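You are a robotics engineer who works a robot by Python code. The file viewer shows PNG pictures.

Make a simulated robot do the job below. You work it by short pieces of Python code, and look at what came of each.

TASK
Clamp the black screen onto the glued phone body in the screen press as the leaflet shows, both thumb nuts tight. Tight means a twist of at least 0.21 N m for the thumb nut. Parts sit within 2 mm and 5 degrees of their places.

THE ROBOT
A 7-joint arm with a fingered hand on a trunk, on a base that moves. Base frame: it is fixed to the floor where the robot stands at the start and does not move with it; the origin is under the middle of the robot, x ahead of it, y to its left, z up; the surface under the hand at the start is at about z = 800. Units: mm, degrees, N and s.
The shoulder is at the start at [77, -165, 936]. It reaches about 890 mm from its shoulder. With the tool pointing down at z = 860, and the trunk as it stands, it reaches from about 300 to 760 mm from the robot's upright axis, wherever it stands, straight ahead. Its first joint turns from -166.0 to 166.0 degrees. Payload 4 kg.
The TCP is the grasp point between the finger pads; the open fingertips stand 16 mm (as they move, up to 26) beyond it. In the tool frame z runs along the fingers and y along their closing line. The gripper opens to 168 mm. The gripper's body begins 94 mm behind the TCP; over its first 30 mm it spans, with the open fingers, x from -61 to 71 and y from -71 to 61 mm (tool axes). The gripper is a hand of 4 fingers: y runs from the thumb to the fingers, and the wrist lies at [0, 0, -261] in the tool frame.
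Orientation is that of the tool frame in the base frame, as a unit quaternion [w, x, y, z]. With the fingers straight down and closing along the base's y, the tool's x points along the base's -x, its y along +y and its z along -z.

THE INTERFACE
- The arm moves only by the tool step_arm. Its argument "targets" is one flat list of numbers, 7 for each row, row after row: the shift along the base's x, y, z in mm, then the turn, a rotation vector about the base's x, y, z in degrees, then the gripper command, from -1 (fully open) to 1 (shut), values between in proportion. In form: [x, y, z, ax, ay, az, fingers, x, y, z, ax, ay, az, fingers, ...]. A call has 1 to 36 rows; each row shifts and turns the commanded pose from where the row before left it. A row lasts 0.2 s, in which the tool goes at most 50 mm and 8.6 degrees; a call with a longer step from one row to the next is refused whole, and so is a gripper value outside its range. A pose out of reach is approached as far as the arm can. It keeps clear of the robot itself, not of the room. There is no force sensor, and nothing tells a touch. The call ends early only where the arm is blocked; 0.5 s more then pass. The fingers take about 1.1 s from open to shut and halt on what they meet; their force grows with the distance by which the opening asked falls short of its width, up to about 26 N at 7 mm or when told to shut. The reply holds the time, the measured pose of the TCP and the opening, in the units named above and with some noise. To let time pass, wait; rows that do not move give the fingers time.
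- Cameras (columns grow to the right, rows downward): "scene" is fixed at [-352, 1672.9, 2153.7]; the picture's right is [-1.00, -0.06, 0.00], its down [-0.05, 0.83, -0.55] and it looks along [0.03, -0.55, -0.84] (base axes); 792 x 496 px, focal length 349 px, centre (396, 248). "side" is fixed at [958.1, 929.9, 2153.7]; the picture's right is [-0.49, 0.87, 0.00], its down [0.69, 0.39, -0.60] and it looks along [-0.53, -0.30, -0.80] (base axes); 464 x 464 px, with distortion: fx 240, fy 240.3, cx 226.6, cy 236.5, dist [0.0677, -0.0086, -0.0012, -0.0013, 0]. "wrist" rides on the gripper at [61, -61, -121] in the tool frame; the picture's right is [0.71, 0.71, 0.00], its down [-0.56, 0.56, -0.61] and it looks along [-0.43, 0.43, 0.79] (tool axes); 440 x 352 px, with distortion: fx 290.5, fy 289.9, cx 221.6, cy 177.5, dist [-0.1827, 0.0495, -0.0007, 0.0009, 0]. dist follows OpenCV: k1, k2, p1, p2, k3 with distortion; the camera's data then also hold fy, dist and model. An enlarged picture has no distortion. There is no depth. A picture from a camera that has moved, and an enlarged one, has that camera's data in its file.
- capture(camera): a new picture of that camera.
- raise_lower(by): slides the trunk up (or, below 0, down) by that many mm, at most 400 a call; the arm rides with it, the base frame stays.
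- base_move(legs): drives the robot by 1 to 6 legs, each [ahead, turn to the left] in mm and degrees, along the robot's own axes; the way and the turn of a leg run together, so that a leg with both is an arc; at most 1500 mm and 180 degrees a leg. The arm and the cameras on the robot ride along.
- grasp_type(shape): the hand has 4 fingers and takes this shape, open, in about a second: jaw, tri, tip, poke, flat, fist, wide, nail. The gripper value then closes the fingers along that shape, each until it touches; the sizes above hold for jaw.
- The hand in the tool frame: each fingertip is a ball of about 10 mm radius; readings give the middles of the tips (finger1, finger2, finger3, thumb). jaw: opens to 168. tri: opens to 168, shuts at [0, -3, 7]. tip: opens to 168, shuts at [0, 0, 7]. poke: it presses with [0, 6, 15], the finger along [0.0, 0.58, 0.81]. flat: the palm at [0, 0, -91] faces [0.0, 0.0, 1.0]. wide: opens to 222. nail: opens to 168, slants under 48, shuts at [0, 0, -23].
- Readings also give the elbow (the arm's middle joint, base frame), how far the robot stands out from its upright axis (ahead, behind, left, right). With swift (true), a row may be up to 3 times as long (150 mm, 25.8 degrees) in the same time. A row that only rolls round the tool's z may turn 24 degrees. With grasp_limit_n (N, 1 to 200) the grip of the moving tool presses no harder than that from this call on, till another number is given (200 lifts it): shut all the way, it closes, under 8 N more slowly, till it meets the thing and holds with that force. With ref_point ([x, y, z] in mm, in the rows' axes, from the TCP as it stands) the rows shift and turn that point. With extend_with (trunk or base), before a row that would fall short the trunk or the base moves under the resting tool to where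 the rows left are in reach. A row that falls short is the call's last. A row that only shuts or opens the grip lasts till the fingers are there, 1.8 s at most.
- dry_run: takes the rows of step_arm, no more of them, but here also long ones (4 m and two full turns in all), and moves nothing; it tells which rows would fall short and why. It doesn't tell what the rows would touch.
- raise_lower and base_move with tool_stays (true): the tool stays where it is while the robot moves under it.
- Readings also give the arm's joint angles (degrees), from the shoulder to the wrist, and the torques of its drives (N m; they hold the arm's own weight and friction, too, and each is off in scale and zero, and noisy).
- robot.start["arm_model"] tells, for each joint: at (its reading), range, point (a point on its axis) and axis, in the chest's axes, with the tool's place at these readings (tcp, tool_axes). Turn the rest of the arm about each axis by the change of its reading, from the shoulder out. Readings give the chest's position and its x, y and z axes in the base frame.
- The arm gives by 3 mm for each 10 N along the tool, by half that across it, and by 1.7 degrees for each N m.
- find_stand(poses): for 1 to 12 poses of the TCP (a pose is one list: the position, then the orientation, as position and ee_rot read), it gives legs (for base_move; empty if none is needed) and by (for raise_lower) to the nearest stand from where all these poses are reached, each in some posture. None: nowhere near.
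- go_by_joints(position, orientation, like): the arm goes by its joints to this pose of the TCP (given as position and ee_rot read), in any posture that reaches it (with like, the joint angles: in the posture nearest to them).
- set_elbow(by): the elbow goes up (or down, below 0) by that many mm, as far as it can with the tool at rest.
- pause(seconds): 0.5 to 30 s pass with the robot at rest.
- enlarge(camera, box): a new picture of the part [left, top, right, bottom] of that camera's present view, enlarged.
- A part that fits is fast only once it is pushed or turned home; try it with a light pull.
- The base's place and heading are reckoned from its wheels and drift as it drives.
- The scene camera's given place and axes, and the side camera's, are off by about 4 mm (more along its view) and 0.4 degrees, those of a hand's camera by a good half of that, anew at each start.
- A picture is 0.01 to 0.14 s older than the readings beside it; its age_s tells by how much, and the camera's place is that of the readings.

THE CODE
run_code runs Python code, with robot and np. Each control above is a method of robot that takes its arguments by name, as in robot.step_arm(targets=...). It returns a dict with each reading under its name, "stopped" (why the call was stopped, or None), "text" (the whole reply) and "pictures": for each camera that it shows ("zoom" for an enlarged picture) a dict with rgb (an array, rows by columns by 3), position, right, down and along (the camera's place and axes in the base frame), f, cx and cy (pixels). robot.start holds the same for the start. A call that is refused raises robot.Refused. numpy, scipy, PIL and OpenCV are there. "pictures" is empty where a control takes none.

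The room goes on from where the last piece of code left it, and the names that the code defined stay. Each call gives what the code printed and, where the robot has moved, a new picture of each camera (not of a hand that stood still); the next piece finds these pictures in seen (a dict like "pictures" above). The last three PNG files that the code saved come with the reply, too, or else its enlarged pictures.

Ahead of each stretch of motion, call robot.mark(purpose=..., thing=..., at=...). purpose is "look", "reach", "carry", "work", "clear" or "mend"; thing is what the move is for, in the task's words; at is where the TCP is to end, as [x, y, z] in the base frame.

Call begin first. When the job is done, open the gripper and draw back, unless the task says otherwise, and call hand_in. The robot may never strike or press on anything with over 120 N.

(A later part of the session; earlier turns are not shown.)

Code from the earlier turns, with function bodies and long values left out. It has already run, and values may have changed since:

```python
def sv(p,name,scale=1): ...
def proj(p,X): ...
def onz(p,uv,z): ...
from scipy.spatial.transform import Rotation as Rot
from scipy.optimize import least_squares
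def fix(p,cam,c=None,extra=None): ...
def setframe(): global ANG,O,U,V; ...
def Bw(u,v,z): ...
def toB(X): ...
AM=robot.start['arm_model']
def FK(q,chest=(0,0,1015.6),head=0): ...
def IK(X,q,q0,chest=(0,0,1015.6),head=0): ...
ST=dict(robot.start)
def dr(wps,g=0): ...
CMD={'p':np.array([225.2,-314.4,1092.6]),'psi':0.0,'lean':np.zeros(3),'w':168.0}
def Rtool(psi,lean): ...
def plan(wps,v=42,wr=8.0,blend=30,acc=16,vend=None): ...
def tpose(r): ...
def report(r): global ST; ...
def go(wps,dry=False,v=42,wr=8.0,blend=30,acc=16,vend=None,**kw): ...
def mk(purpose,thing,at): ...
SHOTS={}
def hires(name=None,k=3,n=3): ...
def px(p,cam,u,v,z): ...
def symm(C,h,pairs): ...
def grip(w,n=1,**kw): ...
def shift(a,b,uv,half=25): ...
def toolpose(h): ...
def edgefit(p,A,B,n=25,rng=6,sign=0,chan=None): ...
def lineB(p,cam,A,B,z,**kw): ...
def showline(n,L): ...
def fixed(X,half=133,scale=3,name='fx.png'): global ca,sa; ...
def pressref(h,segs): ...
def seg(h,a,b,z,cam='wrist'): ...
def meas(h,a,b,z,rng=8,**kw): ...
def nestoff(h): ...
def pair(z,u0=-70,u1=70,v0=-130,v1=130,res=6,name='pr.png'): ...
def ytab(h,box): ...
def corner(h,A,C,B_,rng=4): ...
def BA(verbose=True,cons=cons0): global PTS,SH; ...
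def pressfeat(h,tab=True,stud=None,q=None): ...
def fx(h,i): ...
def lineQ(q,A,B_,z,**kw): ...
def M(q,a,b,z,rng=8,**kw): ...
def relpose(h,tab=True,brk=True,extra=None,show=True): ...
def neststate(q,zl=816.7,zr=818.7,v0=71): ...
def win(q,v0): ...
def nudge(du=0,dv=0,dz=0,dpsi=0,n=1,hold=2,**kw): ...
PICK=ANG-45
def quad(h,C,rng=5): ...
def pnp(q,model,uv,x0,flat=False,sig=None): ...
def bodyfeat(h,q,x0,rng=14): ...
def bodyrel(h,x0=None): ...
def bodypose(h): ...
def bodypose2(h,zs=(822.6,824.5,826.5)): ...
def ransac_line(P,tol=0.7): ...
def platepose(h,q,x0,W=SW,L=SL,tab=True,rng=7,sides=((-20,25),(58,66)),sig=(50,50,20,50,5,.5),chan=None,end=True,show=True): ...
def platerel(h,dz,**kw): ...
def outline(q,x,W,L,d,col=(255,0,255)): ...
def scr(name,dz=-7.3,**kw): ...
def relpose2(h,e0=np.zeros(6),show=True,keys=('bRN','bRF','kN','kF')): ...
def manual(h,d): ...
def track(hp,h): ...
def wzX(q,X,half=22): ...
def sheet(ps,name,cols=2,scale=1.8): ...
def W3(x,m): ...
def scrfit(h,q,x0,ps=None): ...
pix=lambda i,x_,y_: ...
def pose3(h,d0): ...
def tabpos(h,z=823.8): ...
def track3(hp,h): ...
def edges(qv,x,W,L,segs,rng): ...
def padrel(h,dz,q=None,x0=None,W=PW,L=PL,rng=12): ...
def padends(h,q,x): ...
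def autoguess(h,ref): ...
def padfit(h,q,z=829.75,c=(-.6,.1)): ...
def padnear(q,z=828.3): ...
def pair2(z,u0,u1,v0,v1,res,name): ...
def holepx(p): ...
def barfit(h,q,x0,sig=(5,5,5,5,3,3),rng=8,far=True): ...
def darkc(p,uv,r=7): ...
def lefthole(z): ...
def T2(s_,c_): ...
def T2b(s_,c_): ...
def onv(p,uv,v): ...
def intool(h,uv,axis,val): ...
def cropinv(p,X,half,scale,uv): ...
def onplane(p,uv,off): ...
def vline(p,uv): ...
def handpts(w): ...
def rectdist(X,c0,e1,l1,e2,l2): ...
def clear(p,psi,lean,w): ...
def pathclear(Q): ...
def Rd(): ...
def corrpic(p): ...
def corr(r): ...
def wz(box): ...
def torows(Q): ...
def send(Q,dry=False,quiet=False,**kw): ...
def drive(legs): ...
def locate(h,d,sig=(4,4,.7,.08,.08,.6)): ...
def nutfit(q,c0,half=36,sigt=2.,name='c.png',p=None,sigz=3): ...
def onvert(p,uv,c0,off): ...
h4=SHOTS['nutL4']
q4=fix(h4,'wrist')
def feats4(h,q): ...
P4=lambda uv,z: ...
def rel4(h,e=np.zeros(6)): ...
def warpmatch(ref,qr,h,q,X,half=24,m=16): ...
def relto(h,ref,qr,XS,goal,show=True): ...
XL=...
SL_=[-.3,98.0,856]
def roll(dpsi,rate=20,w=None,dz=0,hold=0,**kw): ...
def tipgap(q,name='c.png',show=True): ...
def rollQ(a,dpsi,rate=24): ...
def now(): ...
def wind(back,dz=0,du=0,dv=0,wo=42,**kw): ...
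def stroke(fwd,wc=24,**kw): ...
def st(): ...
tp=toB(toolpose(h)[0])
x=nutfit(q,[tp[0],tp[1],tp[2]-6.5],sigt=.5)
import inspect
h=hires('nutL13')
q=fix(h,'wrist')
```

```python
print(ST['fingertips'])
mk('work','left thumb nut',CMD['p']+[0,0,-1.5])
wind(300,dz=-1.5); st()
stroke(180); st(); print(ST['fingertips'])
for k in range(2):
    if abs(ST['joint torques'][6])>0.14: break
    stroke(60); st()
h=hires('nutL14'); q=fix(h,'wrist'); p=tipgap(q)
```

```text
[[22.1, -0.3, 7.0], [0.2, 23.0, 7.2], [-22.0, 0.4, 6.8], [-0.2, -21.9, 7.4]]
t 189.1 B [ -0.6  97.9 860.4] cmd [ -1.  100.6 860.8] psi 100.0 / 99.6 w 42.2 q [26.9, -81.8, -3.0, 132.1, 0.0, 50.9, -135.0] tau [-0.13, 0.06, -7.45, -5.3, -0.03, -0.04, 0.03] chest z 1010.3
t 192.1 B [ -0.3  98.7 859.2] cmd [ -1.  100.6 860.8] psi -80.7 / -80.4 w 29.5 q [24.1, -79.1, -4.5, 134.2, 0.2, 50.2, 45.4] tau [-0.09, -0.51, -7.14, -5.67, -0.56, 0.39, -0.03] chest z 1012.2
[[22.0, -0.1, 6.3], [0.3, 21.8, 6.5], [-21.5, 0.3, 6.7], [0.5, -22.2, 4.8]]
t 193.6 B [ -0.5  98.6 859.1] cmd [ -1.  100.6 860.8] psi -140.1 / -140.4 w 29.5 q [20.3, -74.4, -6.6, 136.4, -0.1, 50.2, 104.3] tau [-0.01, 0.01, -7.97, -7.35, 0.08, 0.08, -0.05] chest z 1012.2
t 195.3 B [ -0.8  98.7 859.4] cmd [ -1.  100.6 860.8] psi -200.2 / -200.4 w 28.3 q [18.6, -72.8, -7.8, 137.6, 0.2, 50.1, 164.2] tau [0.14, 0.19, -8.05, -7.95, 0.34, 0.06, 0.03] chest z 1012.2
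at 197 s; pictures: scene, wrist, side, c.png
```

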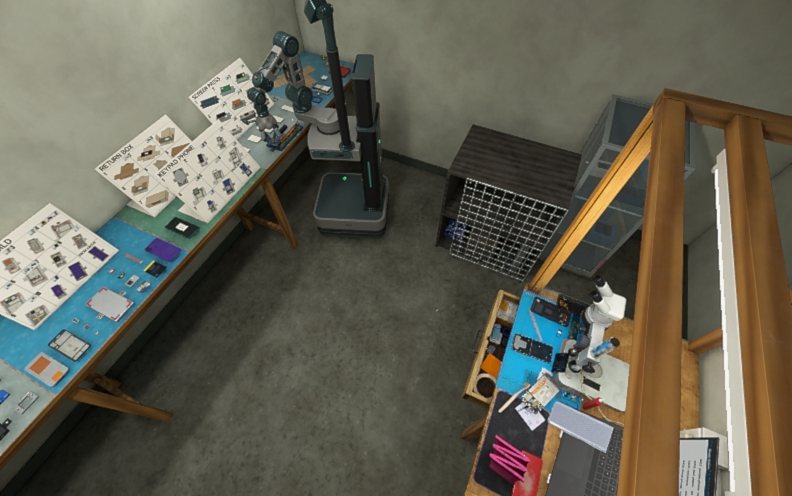

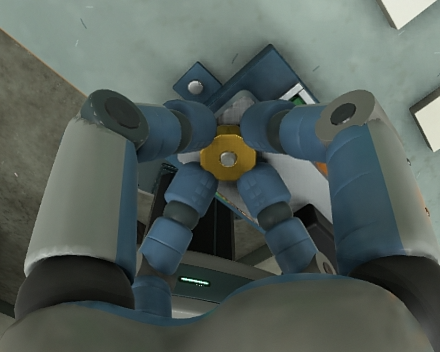

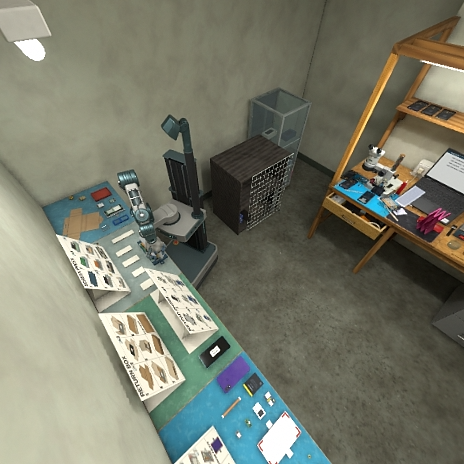

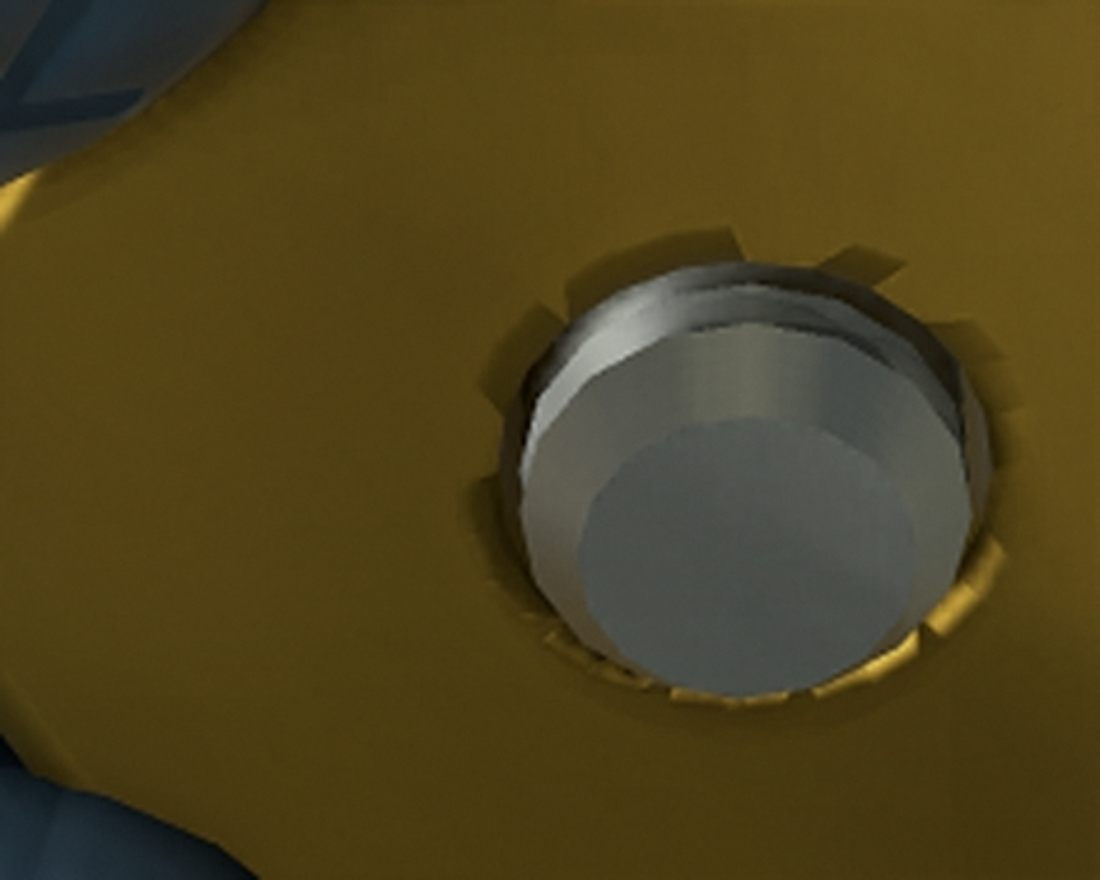

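```python
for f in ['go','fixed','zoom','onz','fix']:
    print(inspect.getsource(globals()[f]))
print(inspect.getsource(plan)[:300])
r=robot.capture(camera='scene'); print(r.keys()); sc=r['pictures']['scene']
for px in [(437,247),(525,283),(297,245),(388,228),(315,228),(440,172)]:
    print(px,toB(onz(sc,px,0)).round(0))
z=robot.enlarge(camera='scene',box=[260,0,520,260])
```

```text
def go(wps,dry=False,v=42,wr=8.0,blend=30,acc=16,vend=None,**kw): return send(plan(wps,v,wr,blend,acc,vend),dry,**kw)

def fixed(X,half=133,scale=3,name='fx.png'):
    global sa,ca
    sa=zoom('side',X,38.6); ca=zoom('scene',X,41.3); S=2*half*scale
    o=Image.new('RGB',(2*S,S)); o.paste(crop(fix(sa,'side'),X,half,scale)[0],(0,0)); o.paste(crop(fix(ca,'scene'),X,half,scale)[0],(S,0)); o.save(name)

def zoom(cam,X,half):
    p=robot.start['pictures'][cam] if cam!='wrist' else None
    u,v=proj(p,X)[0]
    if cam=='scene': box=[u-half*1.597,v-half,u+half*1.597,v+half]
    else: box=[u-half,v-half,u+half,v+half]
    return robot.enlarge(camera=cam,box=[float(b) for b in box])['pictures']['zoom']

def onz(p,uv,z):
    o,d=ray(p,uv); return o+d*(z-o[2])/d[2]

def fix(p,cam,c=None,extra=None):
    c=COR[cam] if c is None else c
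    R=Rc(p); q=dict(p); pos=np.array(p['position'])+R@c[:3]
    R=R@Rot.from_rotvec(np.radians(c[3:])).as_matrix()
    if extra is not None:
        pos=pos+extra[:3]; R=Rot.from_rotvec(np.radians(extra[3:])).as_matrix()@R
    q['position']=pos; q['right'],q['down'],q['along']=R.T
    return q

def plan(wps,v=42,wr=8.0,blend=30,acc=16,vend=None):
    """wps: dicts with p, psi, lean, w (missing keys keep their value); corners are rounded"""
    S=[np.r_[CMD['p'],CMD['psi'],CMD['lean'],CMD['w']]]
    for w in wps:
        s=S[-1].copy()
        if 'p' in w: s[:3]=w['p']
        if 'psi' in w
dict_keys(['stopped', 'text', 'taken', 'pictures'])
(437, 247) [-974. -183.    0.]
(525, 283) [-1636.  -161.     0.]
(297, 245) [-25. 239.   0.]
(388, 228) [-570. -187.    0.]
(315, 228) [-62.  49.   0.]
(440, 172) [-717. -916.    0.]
at 202 s; pictures: 1235_zoom.png
```

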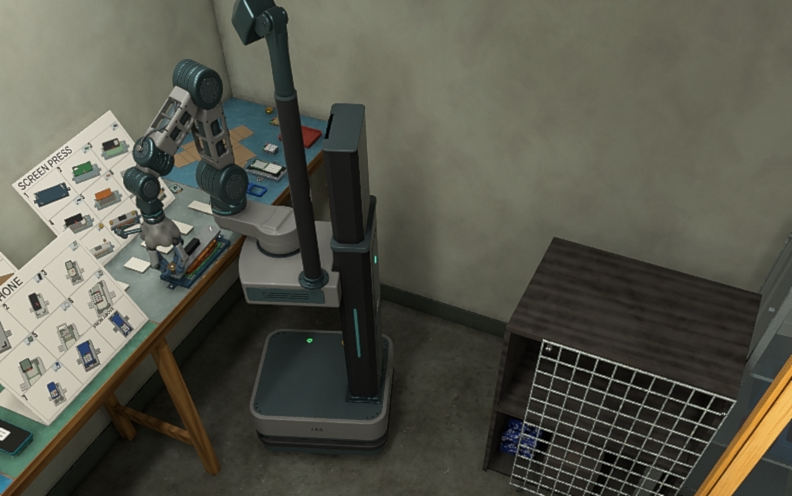

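```python
T1=Bw(130,-400,950)
mk('clear','left thumb nut',Bw(-1,100.6,905))
a=now(); Q0=[a.copy()]; a[7]=42; Q0+= [a.copy()]
CMD['w']=42
Q=plan([dict(p=Bw(-1,100.6,915),blend=22),dict(p=T1,psi=PICK)],v=42,wr=8,acc=14)
CMD['w']=24
print(len(Q),pathclear(Q)); print(np.array([toB(x[:3]) for x in Q[:6]]).round(1))
send(np.array(Q0+[Q[0]]+list(Q[1:])),dry=True)
# reach from the planned stand
hd=ANG+95; o=Bw(-259,-442,1012)
for psi,ln in[(PICK,-6),(PICK,0)]:
    lean=ln*U
    print('axis',(Rtool(psi,lean).apply([0,0,-1])@np.array([U,V,[0,0,1]]).T).round(3))
    R=Rtool(psi,lean).as_quat(); j,e=IK(Bw(238.8,-818.3,817),[R[3],*R[:3]],np.array([-130,-40,0,70,0,60,-50]),o,hd); print(j.round(1),e)
print(AM['range'])
```

```text
21 {'ret': 281.8, 'press': 148.2, 'key': 79.2, 'wall': 412.0, 'back': 247.0}
[[ -1.  100.6 860.8]
 [ -1.  100.6 874.6]
 [ -0.7  99.4 902.2]
 [  6.5  72.1 917. ]
 [ 14.2  42.6 919.1]
 [ 21.9  13.1 921.1]]
22 rows every row is in reach
fingertips at the last pose, as now bent (base frame): [[371.0, -351.0, 944.0], [399.0, -362.0, 944.0], [389.0, -390.0, 944.0], [360.0, -380.0, 944.0]]
axis [-0.     0.105  0.995]
[-164.   -78.1   72.3   22.2   19.4   77.8  -87.4] 33.301968614804906
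axis [0. 0. 1.]
[-164.   -73.9   75.8   15.    -0.    84.2  -72.1] 37.525287196563205
[[-164.0, 164.0], [-135.0, 135.0], [-84.0, 118.0], [2.0, 147.0], [-84.0, 84.0], [-115.0, 115.0], [-172.0, 172.0]]
at 202 s; pictures: scene, wrist, side
```

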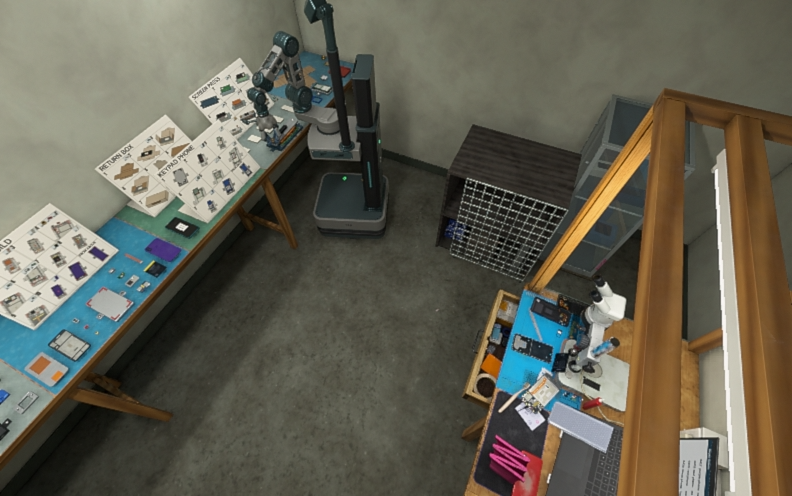

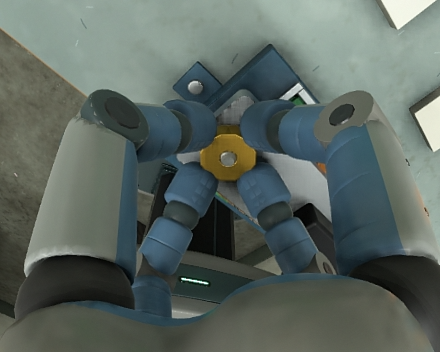

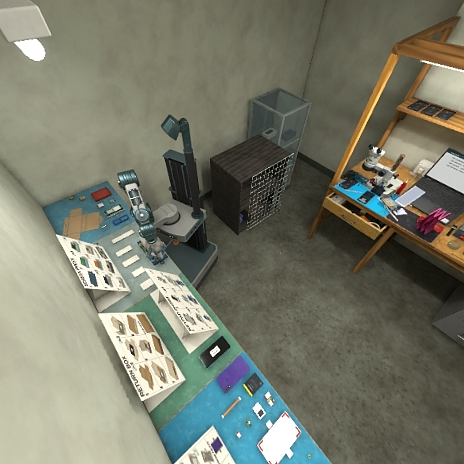

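```python
print(AM['at']); print(np.round(AM['point'],0)); print(np.round(AM['axis'],2))
p,R,pts=FK(ST['joint angles'],ST['chest position'],0.1); print(p,np.round(pts,0))
def reach(o,hb,X,psi,lean,z=1012,seeds=None):
    R=Rtool(psi,lean).as_quat(); out=[]
    for s in seeds or [[-130,-40,0,70,0,60,-50],[-110,-10,0,50,0,60,-50],[-140,10,0,50,0,60,-50],[-100,-30,-20,60,0,60,-50]]:
        j,e=IK(X,[R[3],*R[:3]],np.array(s,float),Bw(o[0],o[1],z),ANG+hb); out.append((round(e,1),j.round(0)))
    return out
for o,hb in[((-283,-428),90),((-259,-442),95)]:
    for x in reach(o,hb,Bw(238.8,-818.3,817),PICK,-6*U): print(o,hb,x)
R=Rtool(PICK,-6*U).as_quat()
print(robot.find_stand(poses=[[*map(float,Bw(238.8,-818.3,817)),float(R[3]),*map(float,R[:3])]])['text'])
```

```text
[84.05, -38.78, -22.4, 103.15, -0.07, 99.25, -135.21]
[[  60.    0. -160.]
 [  77. -165.  -80.]
 [  77. -165.    0.]
 [  30. -118.  256.]
 [ 173. -262.  326.]
 [ 225. -314.  338.]
 [ 225. -314.  268.]]
[[ 0.   -0.   -1.  ]
 [ 0.   -0.   -1.  ]
 [ 0.71  0.7  -0.  ]
 [ 0.71  0.7  -0.  ]
 [ 0.11 -0.11 -0.99]
 [ 0.71  0.7  -0.  ]
 [-0.   -0.   -1.  ]]
[442.26064146 144.5257961  860.46189735] [[ 142.   -0.  852.]
 [ 300.  -53.  932.]
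 [ 300.  -53. 1012.]
 [ 300.  -53. 1277.]
 [ 408.   98. 1169.]
 [ 442.  145. 1121.]
 [ 442.  144. 1051.]]
(-283, -428) 90 (np.float64(58.8), array([-164.,  -82.,   75.,   19.,   15.,   76.,  -84.]))
(-283, -428) 90 (np.float64(58.8), array([-164.,  -82.,   75.,   19.,   15.,   76.,  -84.]))
(-283, -428) 90 (np.float64(58.8), array([-164.,  -82.,   75.,   19.,   15.,   76.,  -84.]))
(-283, -428) 90 (np.float64(58.8), array([-164.,  -82.,   75.,   19.,   15.,   76.,  -84.]))
(-259, -442) 95 (np.float64(33.3), array([-164.,  -78.,   72.,   22.,   19.,   78.,  -87.]))
(-259, -442) 95 (np.float64(33.3), array([-164.,  -78.,   72.,   22.,   19.,   78.,  -87.]))
(-259, -442) 95 (np.float64(33.3), array([-164.,  -78.,   72.,   22.,   19.,   78.,  -87.]))
(-259, -442) 95 (np.float64(33.3), array([-164.,  -78.,   72.,   22.,   19.,   78.,  -87.]))
legs: [[0.0, 63.4], [-335.4, 0.0], [0.0, -63.4]]
by: 0.0
at 206 s; pictures: scene, wrist, side
```

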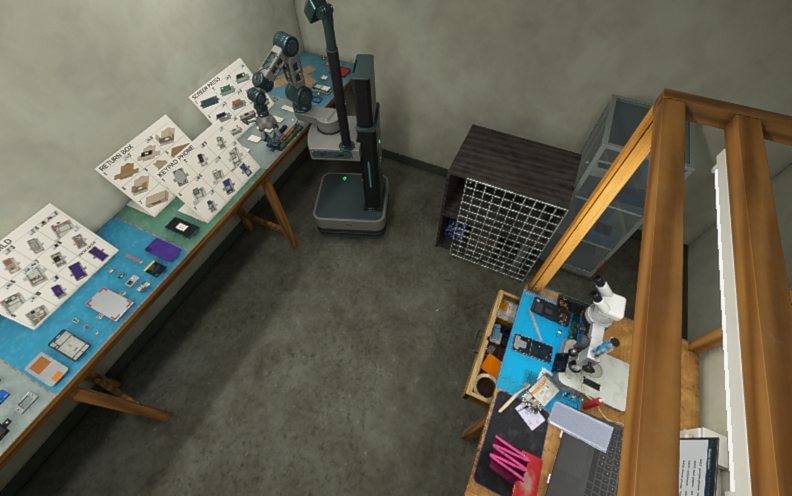

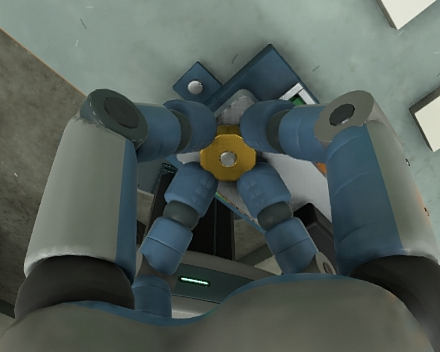

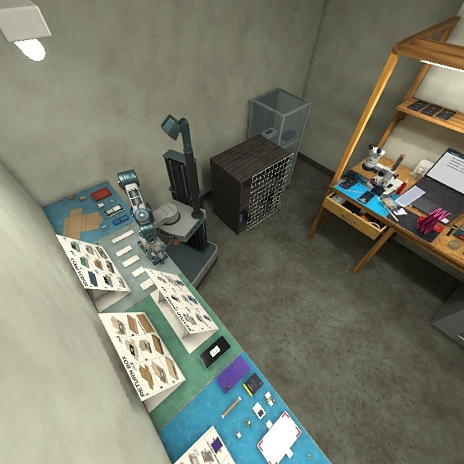

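```python
S=[[130,0,30,60,0,60,-50],[150,-30,30,60,0,60,-50],[110,30,30,60,0,60,-50]]
for o,hb in[((-283,-428),90),((-259,-442),95),((-235,-440),100)]:
    for ln in(-6,0):
        for x in reach(o,hb,Bw(238.8,-818.3,817),PICK,ln*U,seeds=S)[:2]: print(o,hb,ln,x)
    for x in reach(o,hb,Bw(0,-99,863),100,0*U,seeds=[[80,-60,0,130,0,50,-140]]): print('  studR',x)
    for x in reach(o,hb,Bw(0,99,863),100,0*U,seeds=[[60,-40,20,100,0,50,-140]]): print('  studL',x)
    for x in reach(o,hb,T1,PICK,0*U,seeds=[[120,-60,0,130,0,50,-40]]): print('  T1',x)
```

```text
(-283, -428) 90 -6 (np.float64(0.0), array([132.,  -5.,  51.,  60.,  11.,  64., -92.]))
(-283, -428) 90 -6 (np.float64(0.0), array([145., -23.,  54.,  55.,  13.,  67., -89.]))
(-283, -428) 90 0 (np.float64(0.0), array([133.,  -3.,  57.,  50.,   0.,  73., -85.]))
(-283, -428) 90 0 (np.float64(0.0), array([145., -19.,  59.,  45.,   0.,  75., -81.]))
  studR (np.float64(0.0), array([  84.,  -59.,   -1.,  130.,   -0.,   51., -147.]))
  studL (np.float64(0.0), array([  58.,  -38.,   24.,   96.,   -0.,   60., -142.]))
  T1 (np.float64(0.0), array([127., -50.,  -6., 117.,  -0.,  70., -32.]))
(-259, -442) 95 -6 (np.float64(0.0), array([136.,  -4.,  45.,  72.,   9.,  59., -90.]))
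(-259, -442) 95 -6 (np.float64(0.0), array([154., -28.,  48.,  66.,  11.,  62., -86.]))
(-259, -442) 95 0 (np.float64(0.0), array([138.,  -2.,  49.,  64.,   0.,  67., -85.]))
(-259, -442) 95 0 (np.float64(0.0), array([154., -24.,  52.,  58.,  -0.,  70., -80.]))
  studR (np.float64(0.0), array([  85.,  -58.,   -2.,  131.,   -0.,   51., -143.]))
  studL (np.float64(0.0), array([  60.,  -36.,   24.,   96.,   -0.,   60., -140.]))
  T1 (np.float64(0.0), array([129., -51., -11., 121.,  -0.,  70., -29.]))
(-235, -440) 100 -6 (np.float64(0.0), array([141.,  -2.,  42.,  77.,   9.,  57., -91.]))
(-235, -440) 100 -6 (np.float64(0.0), array([160., -28.,  45.,  72.,  10.,  60., -86.]))
(-235, -440) 100 0 (np.float64(0.0), array([142.,  -0.,  46.,  70.,   0.,  64., -87.]))
(-235, -440) 100 0 (np.float64(0.0), array([161., -25.,  49.,  65.,   0.,  67., -81.]))
  studR (np.float64(0.0), array([  87.,  -58.,   -5.,  134.,   -0.,   51., -140.]))
  studL (np.float64(0.0), array([  62.,  -36.,   22.,   99.,   -0.,   59., -138.]))
  T1 (np.float64(0.0), array([134., -51., -15., 125.,  -0.,  70., -28.]))
at 206 s; pictures: none, as the robot has not moved
```

```python
mk('clear','left thumb nut',Bw(-1,100.6,902))
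a=now(); a[7]=42
send(np.array([now(),a,Q[1],Q[2]]),quiet=True); st()
h=hires('nutL15'); sv(h,'a.png') if 'sv' in globals() else None
```

```text
t 208.4 B [ -0.1  96.3 901.2] cmd [ -0.7  99.4 902.2] psi -200.4 / -200.1 w 41.6 q [18.6, -72.5, -13.0, 133.2, 0.2, 59.6, 163.8] tau [-0.33, 0.08, -5.38, -5.97, 0.04, -0.05, -0.02] chest z 1012.3
at 208 s; pictures: scene, wrist, side, a.png
```

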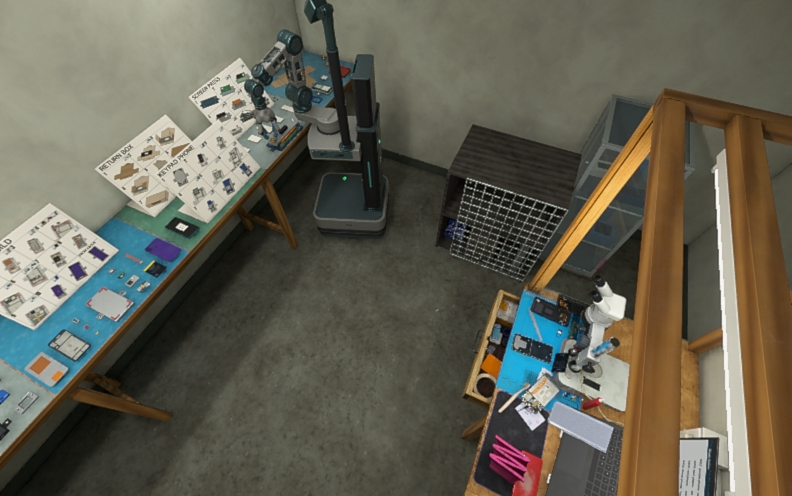

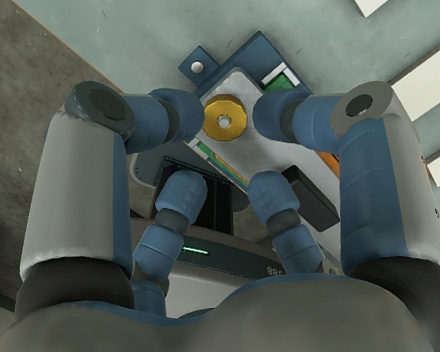

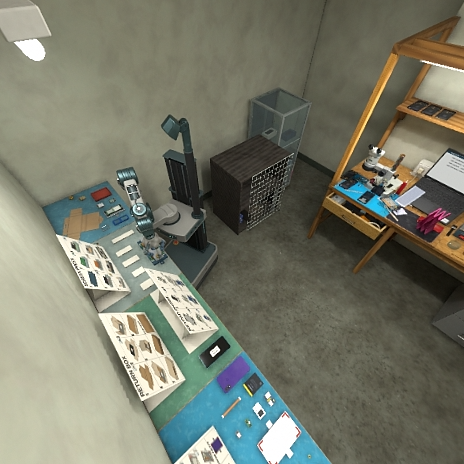

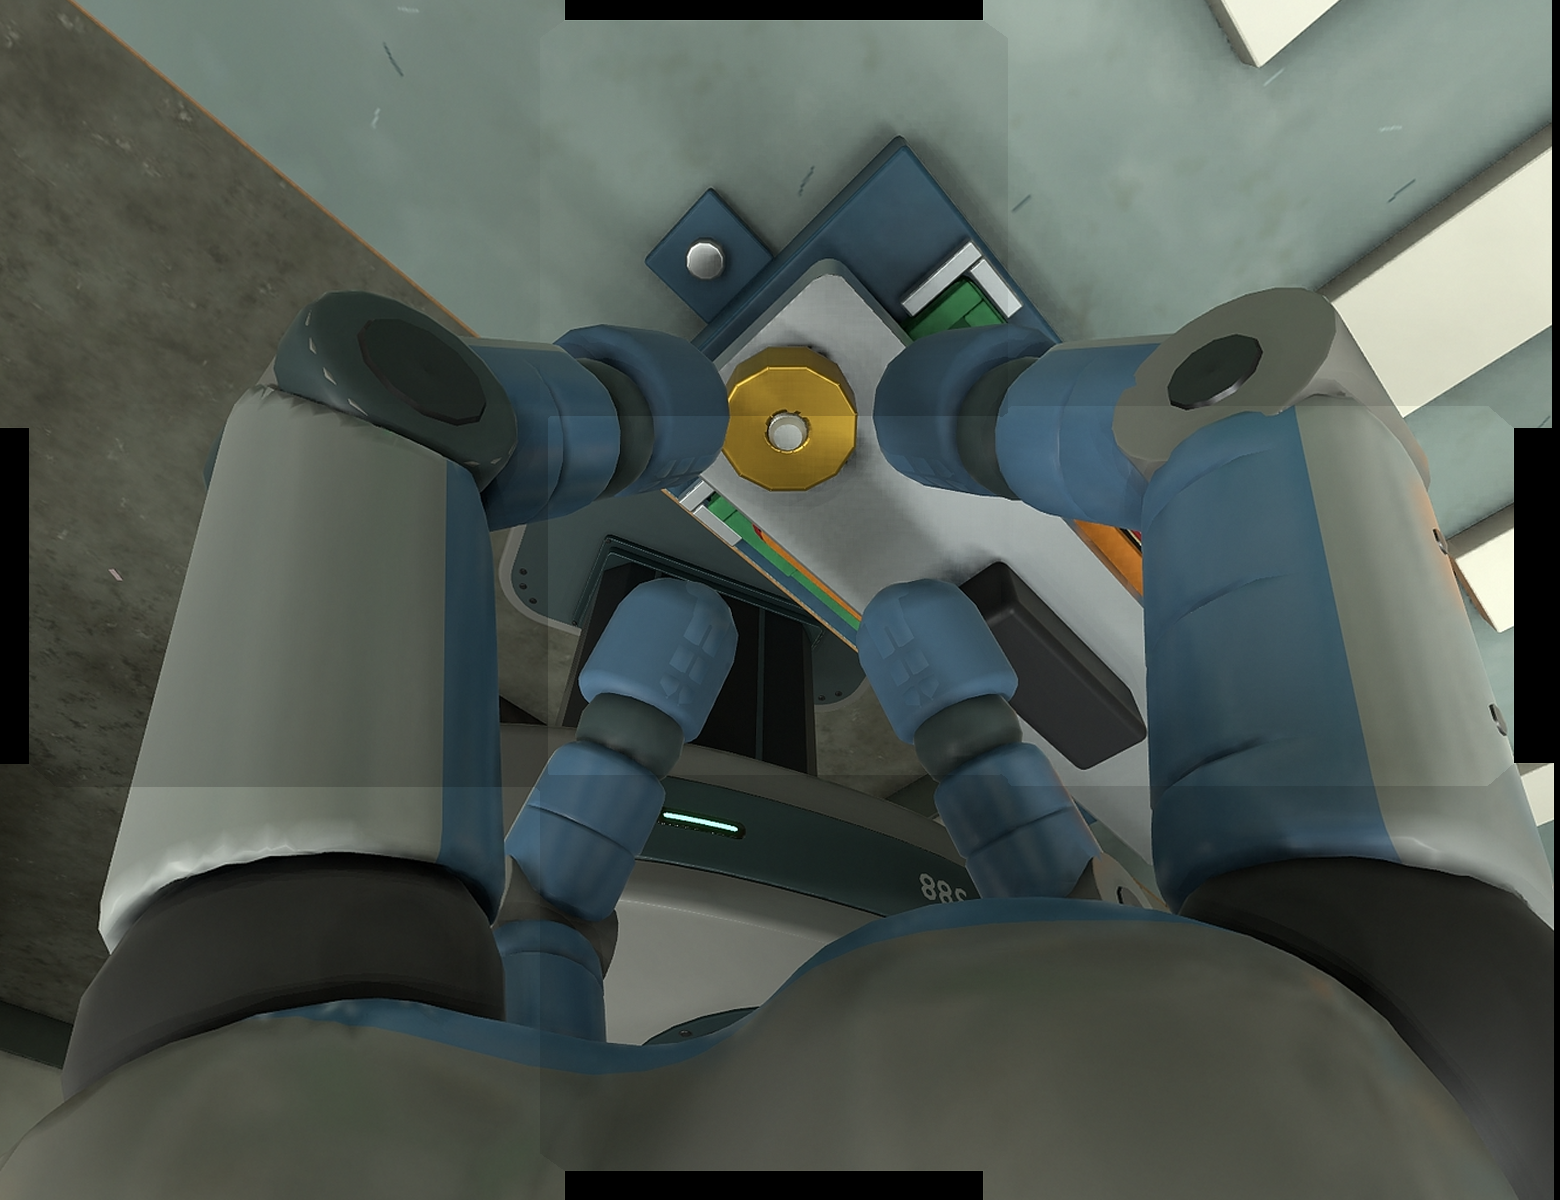

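```python
mk('reach','right thumb nut',T1)
go([dict(p=T1,psi=PICK)],v=42,wr=8,acc=16)
h=hires('nutR0'); sv(h,'a.png')
```

```text
t 212.7 stop None | B [ 131.7 -405.1  949. ] err [ 1.7 -5.1 -1. ] psi -66.49 / -66.41 lean [0.09 0.35 0.  ] w 41.6
  q [91.6, -51.9, 0.7, 108.8, 0.6, 70.8, -63.8] tau [-0.28, -0.24, -8.75, -6.56, 0.12, 0.03, -0.05] chest [80.2, -0.6, 1009.3]
  tips [[29.2, -0.4, 6.5], [-0.1, 30.3, 5.9], [-30.5, -0.1, 7.0], [0.0, -30.3, 6.5]]
at 213 s; pictures: scene, wrist, side, a.png
```

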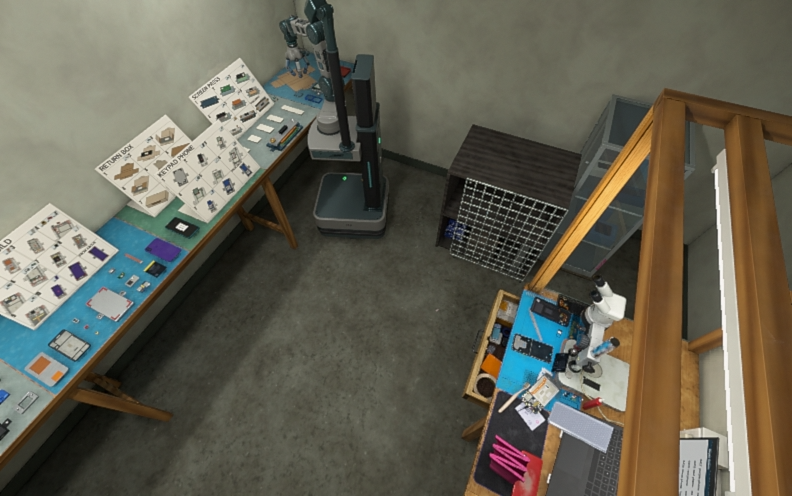

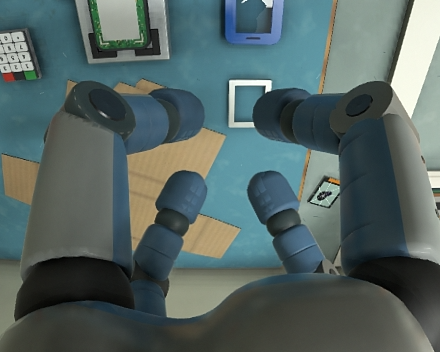

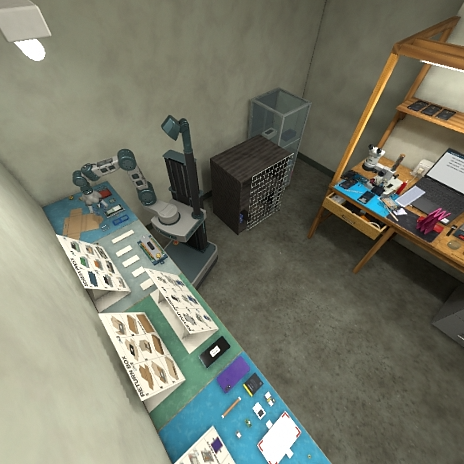

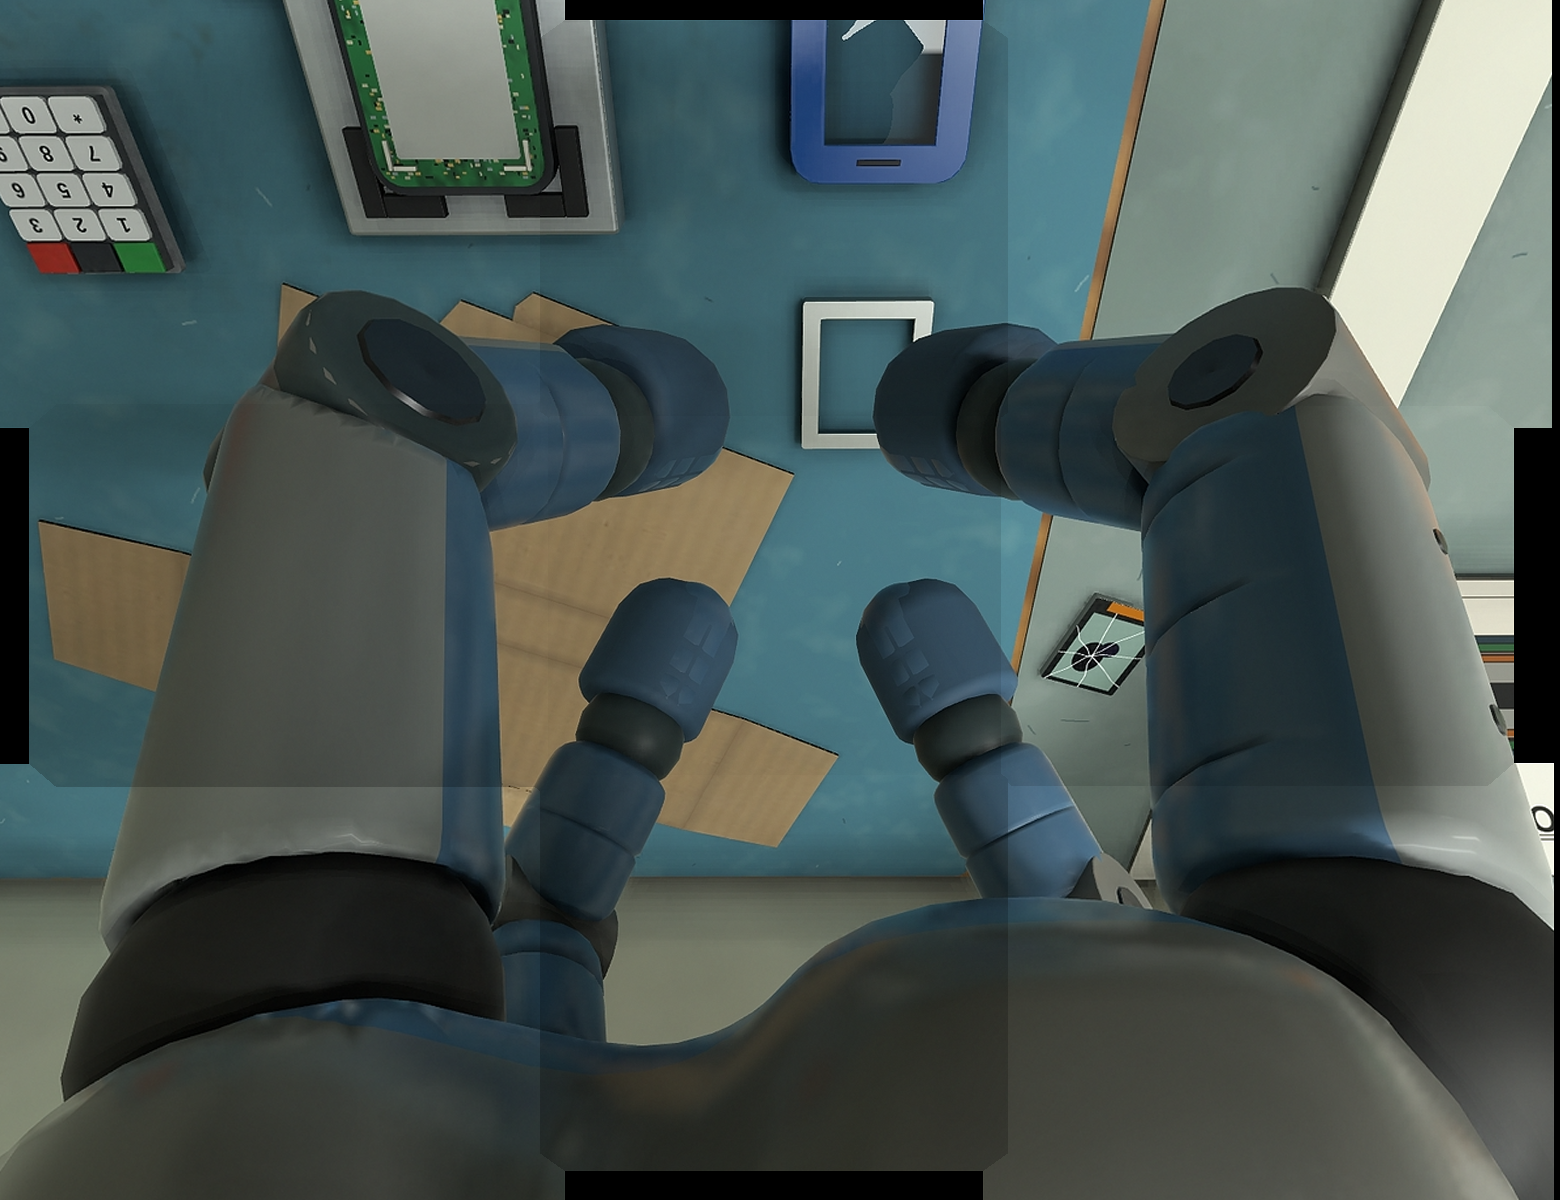

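```python
mk('reach','right thumb nut',T1)
p_before=np.array(ST['position'])
r=corr(robot.base_move(legs=[[0,72.5],[-272,0]],tool_stays=True)); print(r['text']); report(r)
h=hires('nutR1'); sv(h,'a.png')
```

```text
time: 220.3
position: [397.3, -356.3, 949.4]
ee_rot: [0.001, 0.525, 0.851, 0.0]
width: 41.6
shape: jaw
fingertips: [[29.2, -0.4, 6.5], [-0.1, 30.3, 5.9], [-30.5, -0.1, 7.0], [0.0, -30.3, 6.5]]
joint angles: [125.3, -27.4, 4.2, 104.9, -0.1, 70.8, -72.7]
joint torques: [0.11, -0.2, -9.67, -6.2, 0.04, 0.02, -0.04]
elbow: [199.3, -153.5, 1269.6]
trunk travel left (down, up): [-495.0, 95.0]
robot x, y, heading: [76.7, 3.2, 51.6]
stands out: [255.0, 262.0, 267.0, 545.0]
chest position: [80.5, -1.6, 1012.0]
chest axes: [[0.6193, 0.7851, 0.0002], [-0.7851, 0.6193, -0.0001], [-0.0001, -0.0001, 1.0]]
cut short: leg 1
t 220.3 stop None | B [ 141.3 -382.9  949.4] err [11.3 17.1 -0.6] psi -63.34 / -66.41 lean [-0.06 -0.1   0.  ] w 41.6
  q [125.3, -27.4, 4.2, 104.9, -0.1, 70.8, -72.7] tau [0.11, -0.2, -9.67, -6.2, 0.04, 0.02, -0.04] chest [80.5, -1.6, 1012.0]
  tips [[29.2, -0.4, 6.5], [-0.1, 30.3, 5.9], [-30.5, -0.1, 7.0], [0.0, -30.3, 6.5]]
at 220 s; pictures: scene, wrist, side, a.png
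```

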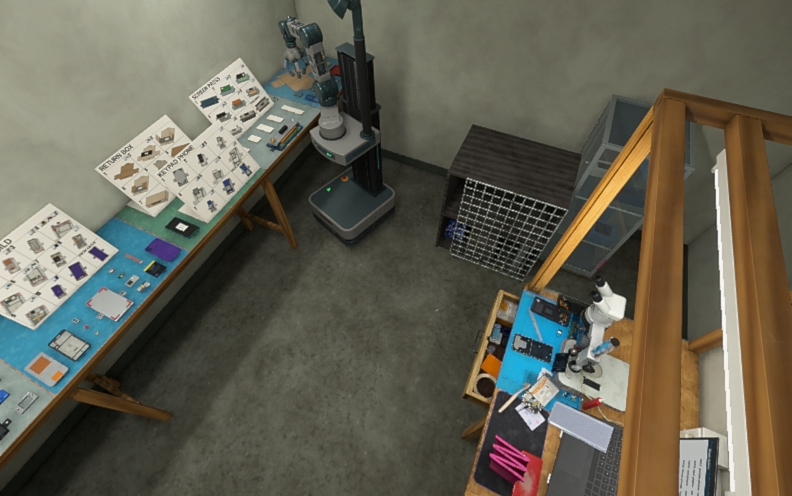

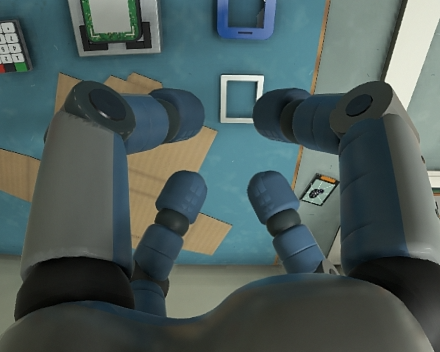

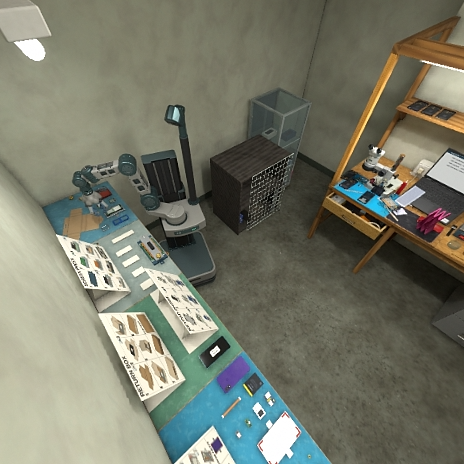

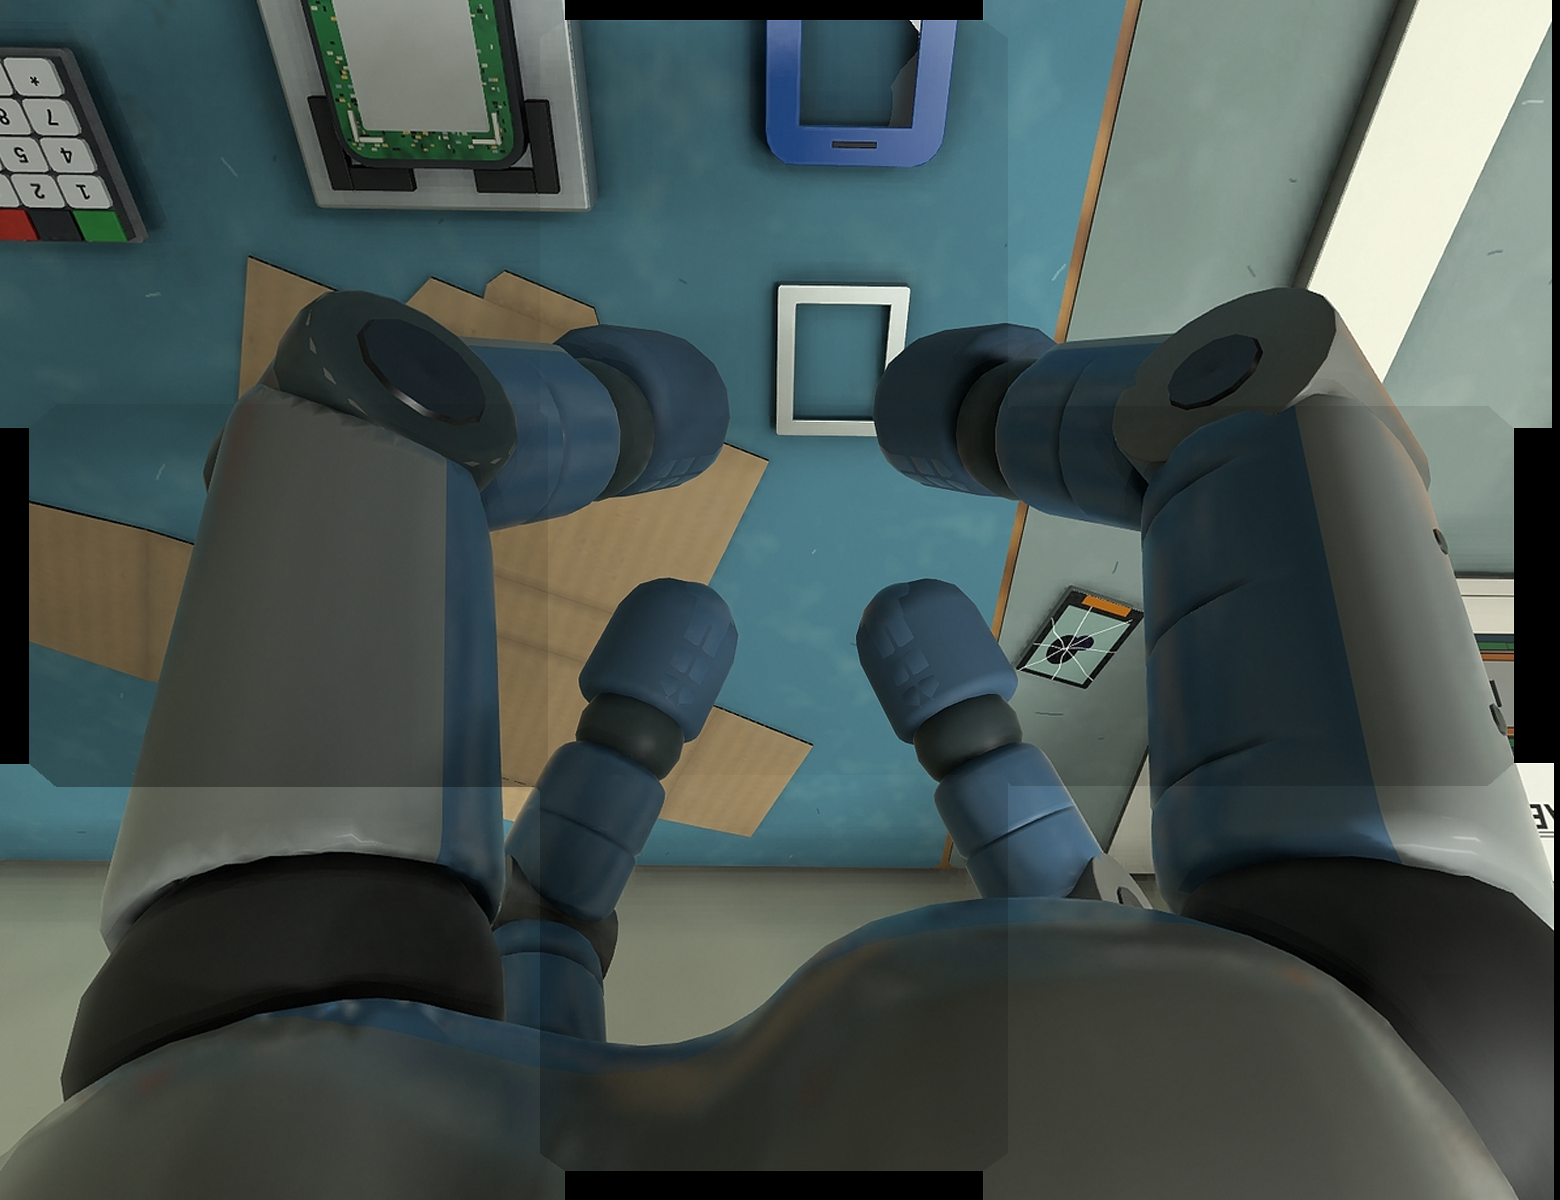

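```python
def equiv(o,hb,X,psi,lean):
    hc=np.degrees(np.arctan2(-ST['chest axes'][1][0],ST['chest axes'][0][0])); d=hc-(ANG+hb); Rr=Rot.from_euler('z',d,degrees=True)
    c=np.array(ST['chest position']); Xe=Rr.apply(np.array(X)-Bw(o[0],o[1],0))+[c[0],c[1],0]
    return np.r_[Xe,psi+d,Rr.apply(lean),42]
def dry(states):
    psi,ln=tpose(ST); Q=[np.r_[ST['odo'],psi,0,0,0,42]]+list(states); rows=[]
    for a,b in zip(Q[:-1],Q[1:]):
        rv=np.degrees((Rtool(b[3],b[4:7])*Rtool(a[3],a[4:7]).inv()).as_rotvec()); rows+=[float(x) for x in np.r_[b[:3]-a[:3],rv,.5]]
    return robot.dry_run(targets=rows)['text']
NR=np.array([238.8,-818.3,817])
for o,hb in[((-262,-440),94),((-283,-440),90),((-300,-470),85),((-283,-470),80),((-283,-460),70),((-300,-480),60),((-330,-480),45),((-283,-168),73)]:
    s=[equiv(o,hb,Bw(*(NR+[-20,60,100])),PICK,-6*U),equiv(o,hb,Bw(*NR),PICK,-6*U)]
    print(o,hb,dry(s).split('fingertips')[0])
```

```text
(-262, -440) 94 every row is in reach

(-283, -440) 90 every row is in reach

(-300, -470) 85 every row is in reach

(-283, -470) 80 every row is in reach

(-283, -460) 70 every row is in reach

(-300, -480) 60 every row is in reach

(-330, -480) 45 every row is in reach

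(-283, -168) 73 would fall short: row 1, 2 (row 1: the arm can't take that pose from this posture; short by 154.0 mm and 3.0 degrees; no clear posture reaches the last pose from here; it does with the base -450.0 mm ahead and 0.0 to the left; with extend_with the robot looks for a place from which the rows are in reach)
at 220 s; pictures: scene, wrist, side
```

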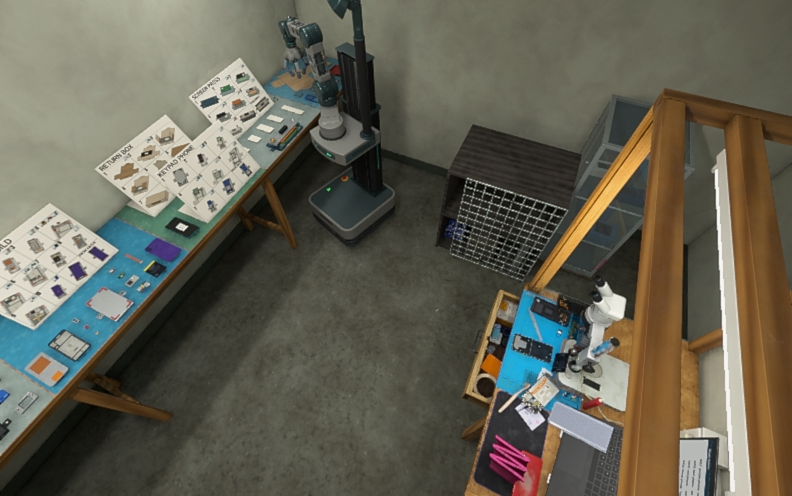

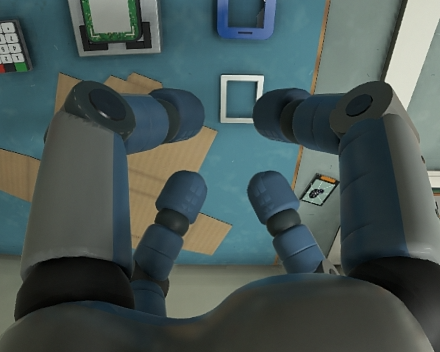

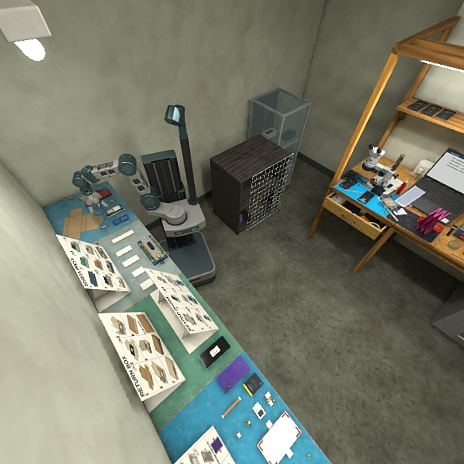

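```python
h0=SHOTS['nutR0']; h1=SHOTS['nutR1']; q0=fix(h0,'wrist')
pairs=[((283,284),(248,256),799),((794,474),(769,460),799),((838,755),(813,744),799),((778,846),(752,836),799),((533,293),(505,270),799),((803,301),(778,285),801),((803,448),(777,435),801),((933,301),(910,287),801),((352,234),(318,208),803),((617,232),(590,210),803),((1093,656),(1066,648),800),((1113,694),(1087,688),800)]
XS=[onz(q0,a,z) for a,b,z in pairs]
def fe(e): return np.r_[(proj(fix(h1,'wrist',None,e),XS)-np.array([b for a,b,z in pairs])).ravel(),e/np.array([20,20,1,.1,.1,5])]
s=least_squares(fe,np.zeros(6),loss='soft_l1'); print(s.x.round(2),s.fun[:-6].round(1))
print('tool0',toB(toolpose(h0)[0]).round(1),'tool1 odo',toB(toolpose(h1)[0]).round(1),'true',toB(toolpose(h1)[0]+s.x[:3]).round(1))
print(toB(ST['chest position']))
z=robot.enlarge(camera='side',box=[90,130,250,290]); z2=robot.enlarge(camera='scene',box=[280,80,440,260])
```

```text
[-10.36  -7.51   0.48   0.02  -0.05  -1.87] [ 0.3  0.4 -0.2  0.5 -0.9  0.9 -0.3 -0.5 -0.7  0.9  0.3 -0.4  0.8 -0.8
 -0.6  0.2  0.6 -1.7 -0.5  0.   1.5  1.   0.2 -0.6]
tool0 [ 131.6 -402.9  947.7] tool1 odo [ 141.8 -382.1  947.2] true [ 134.9 -392.8  947.6]
[-283.13434702 -168.40900201 1012.        ]
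at 220 s; pictures: 1282_zoom.png, 1283_zoom.png
```

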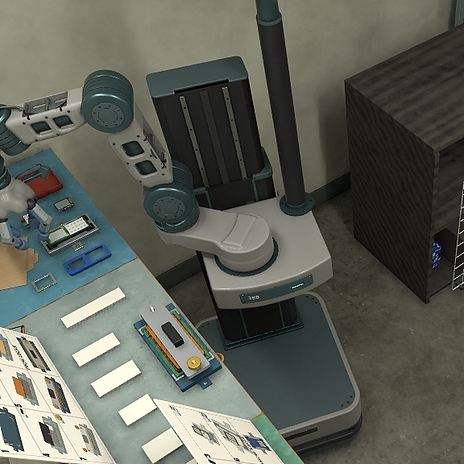

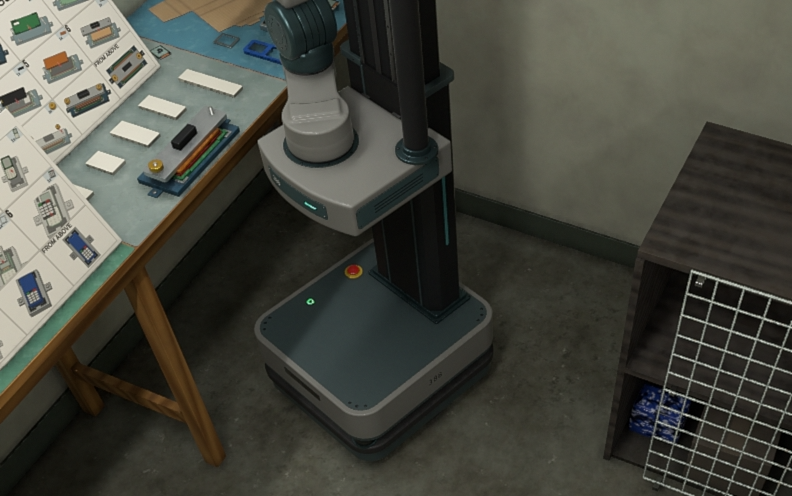

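```python
zp=fix(z2['pictures']['zoom'],'scene')
for px in [(470,218),(600,257),(460,192),(620,240)]: print(toB(onz(zp,px,0)).round(0))
s=[equiv((-386,-471),21,Bw(*(NR+[-20,60,100])),PICK,-6*U),equiv((-386,-471),21,Bw(*(NR+[15,-10,0])),PICK,-6*U)]
print(dry(s).split('fingertips')[0])
s=[equiv((-386,-471),21,Bw(0,-99,863),PICK,0*U),equiv((-386,-471),21,Bw(0,99,863),PICK,0*U)]
print(dry(s).split('fingertips')[0])
```

```text
[-226. -853.    0.]
[-669. -866.    0.]
[-143. -950.    0.]
[-699. -962.    0.]
every row is in reach

every row is in reach
at 220 s; pictures: scene, wrist, side
```

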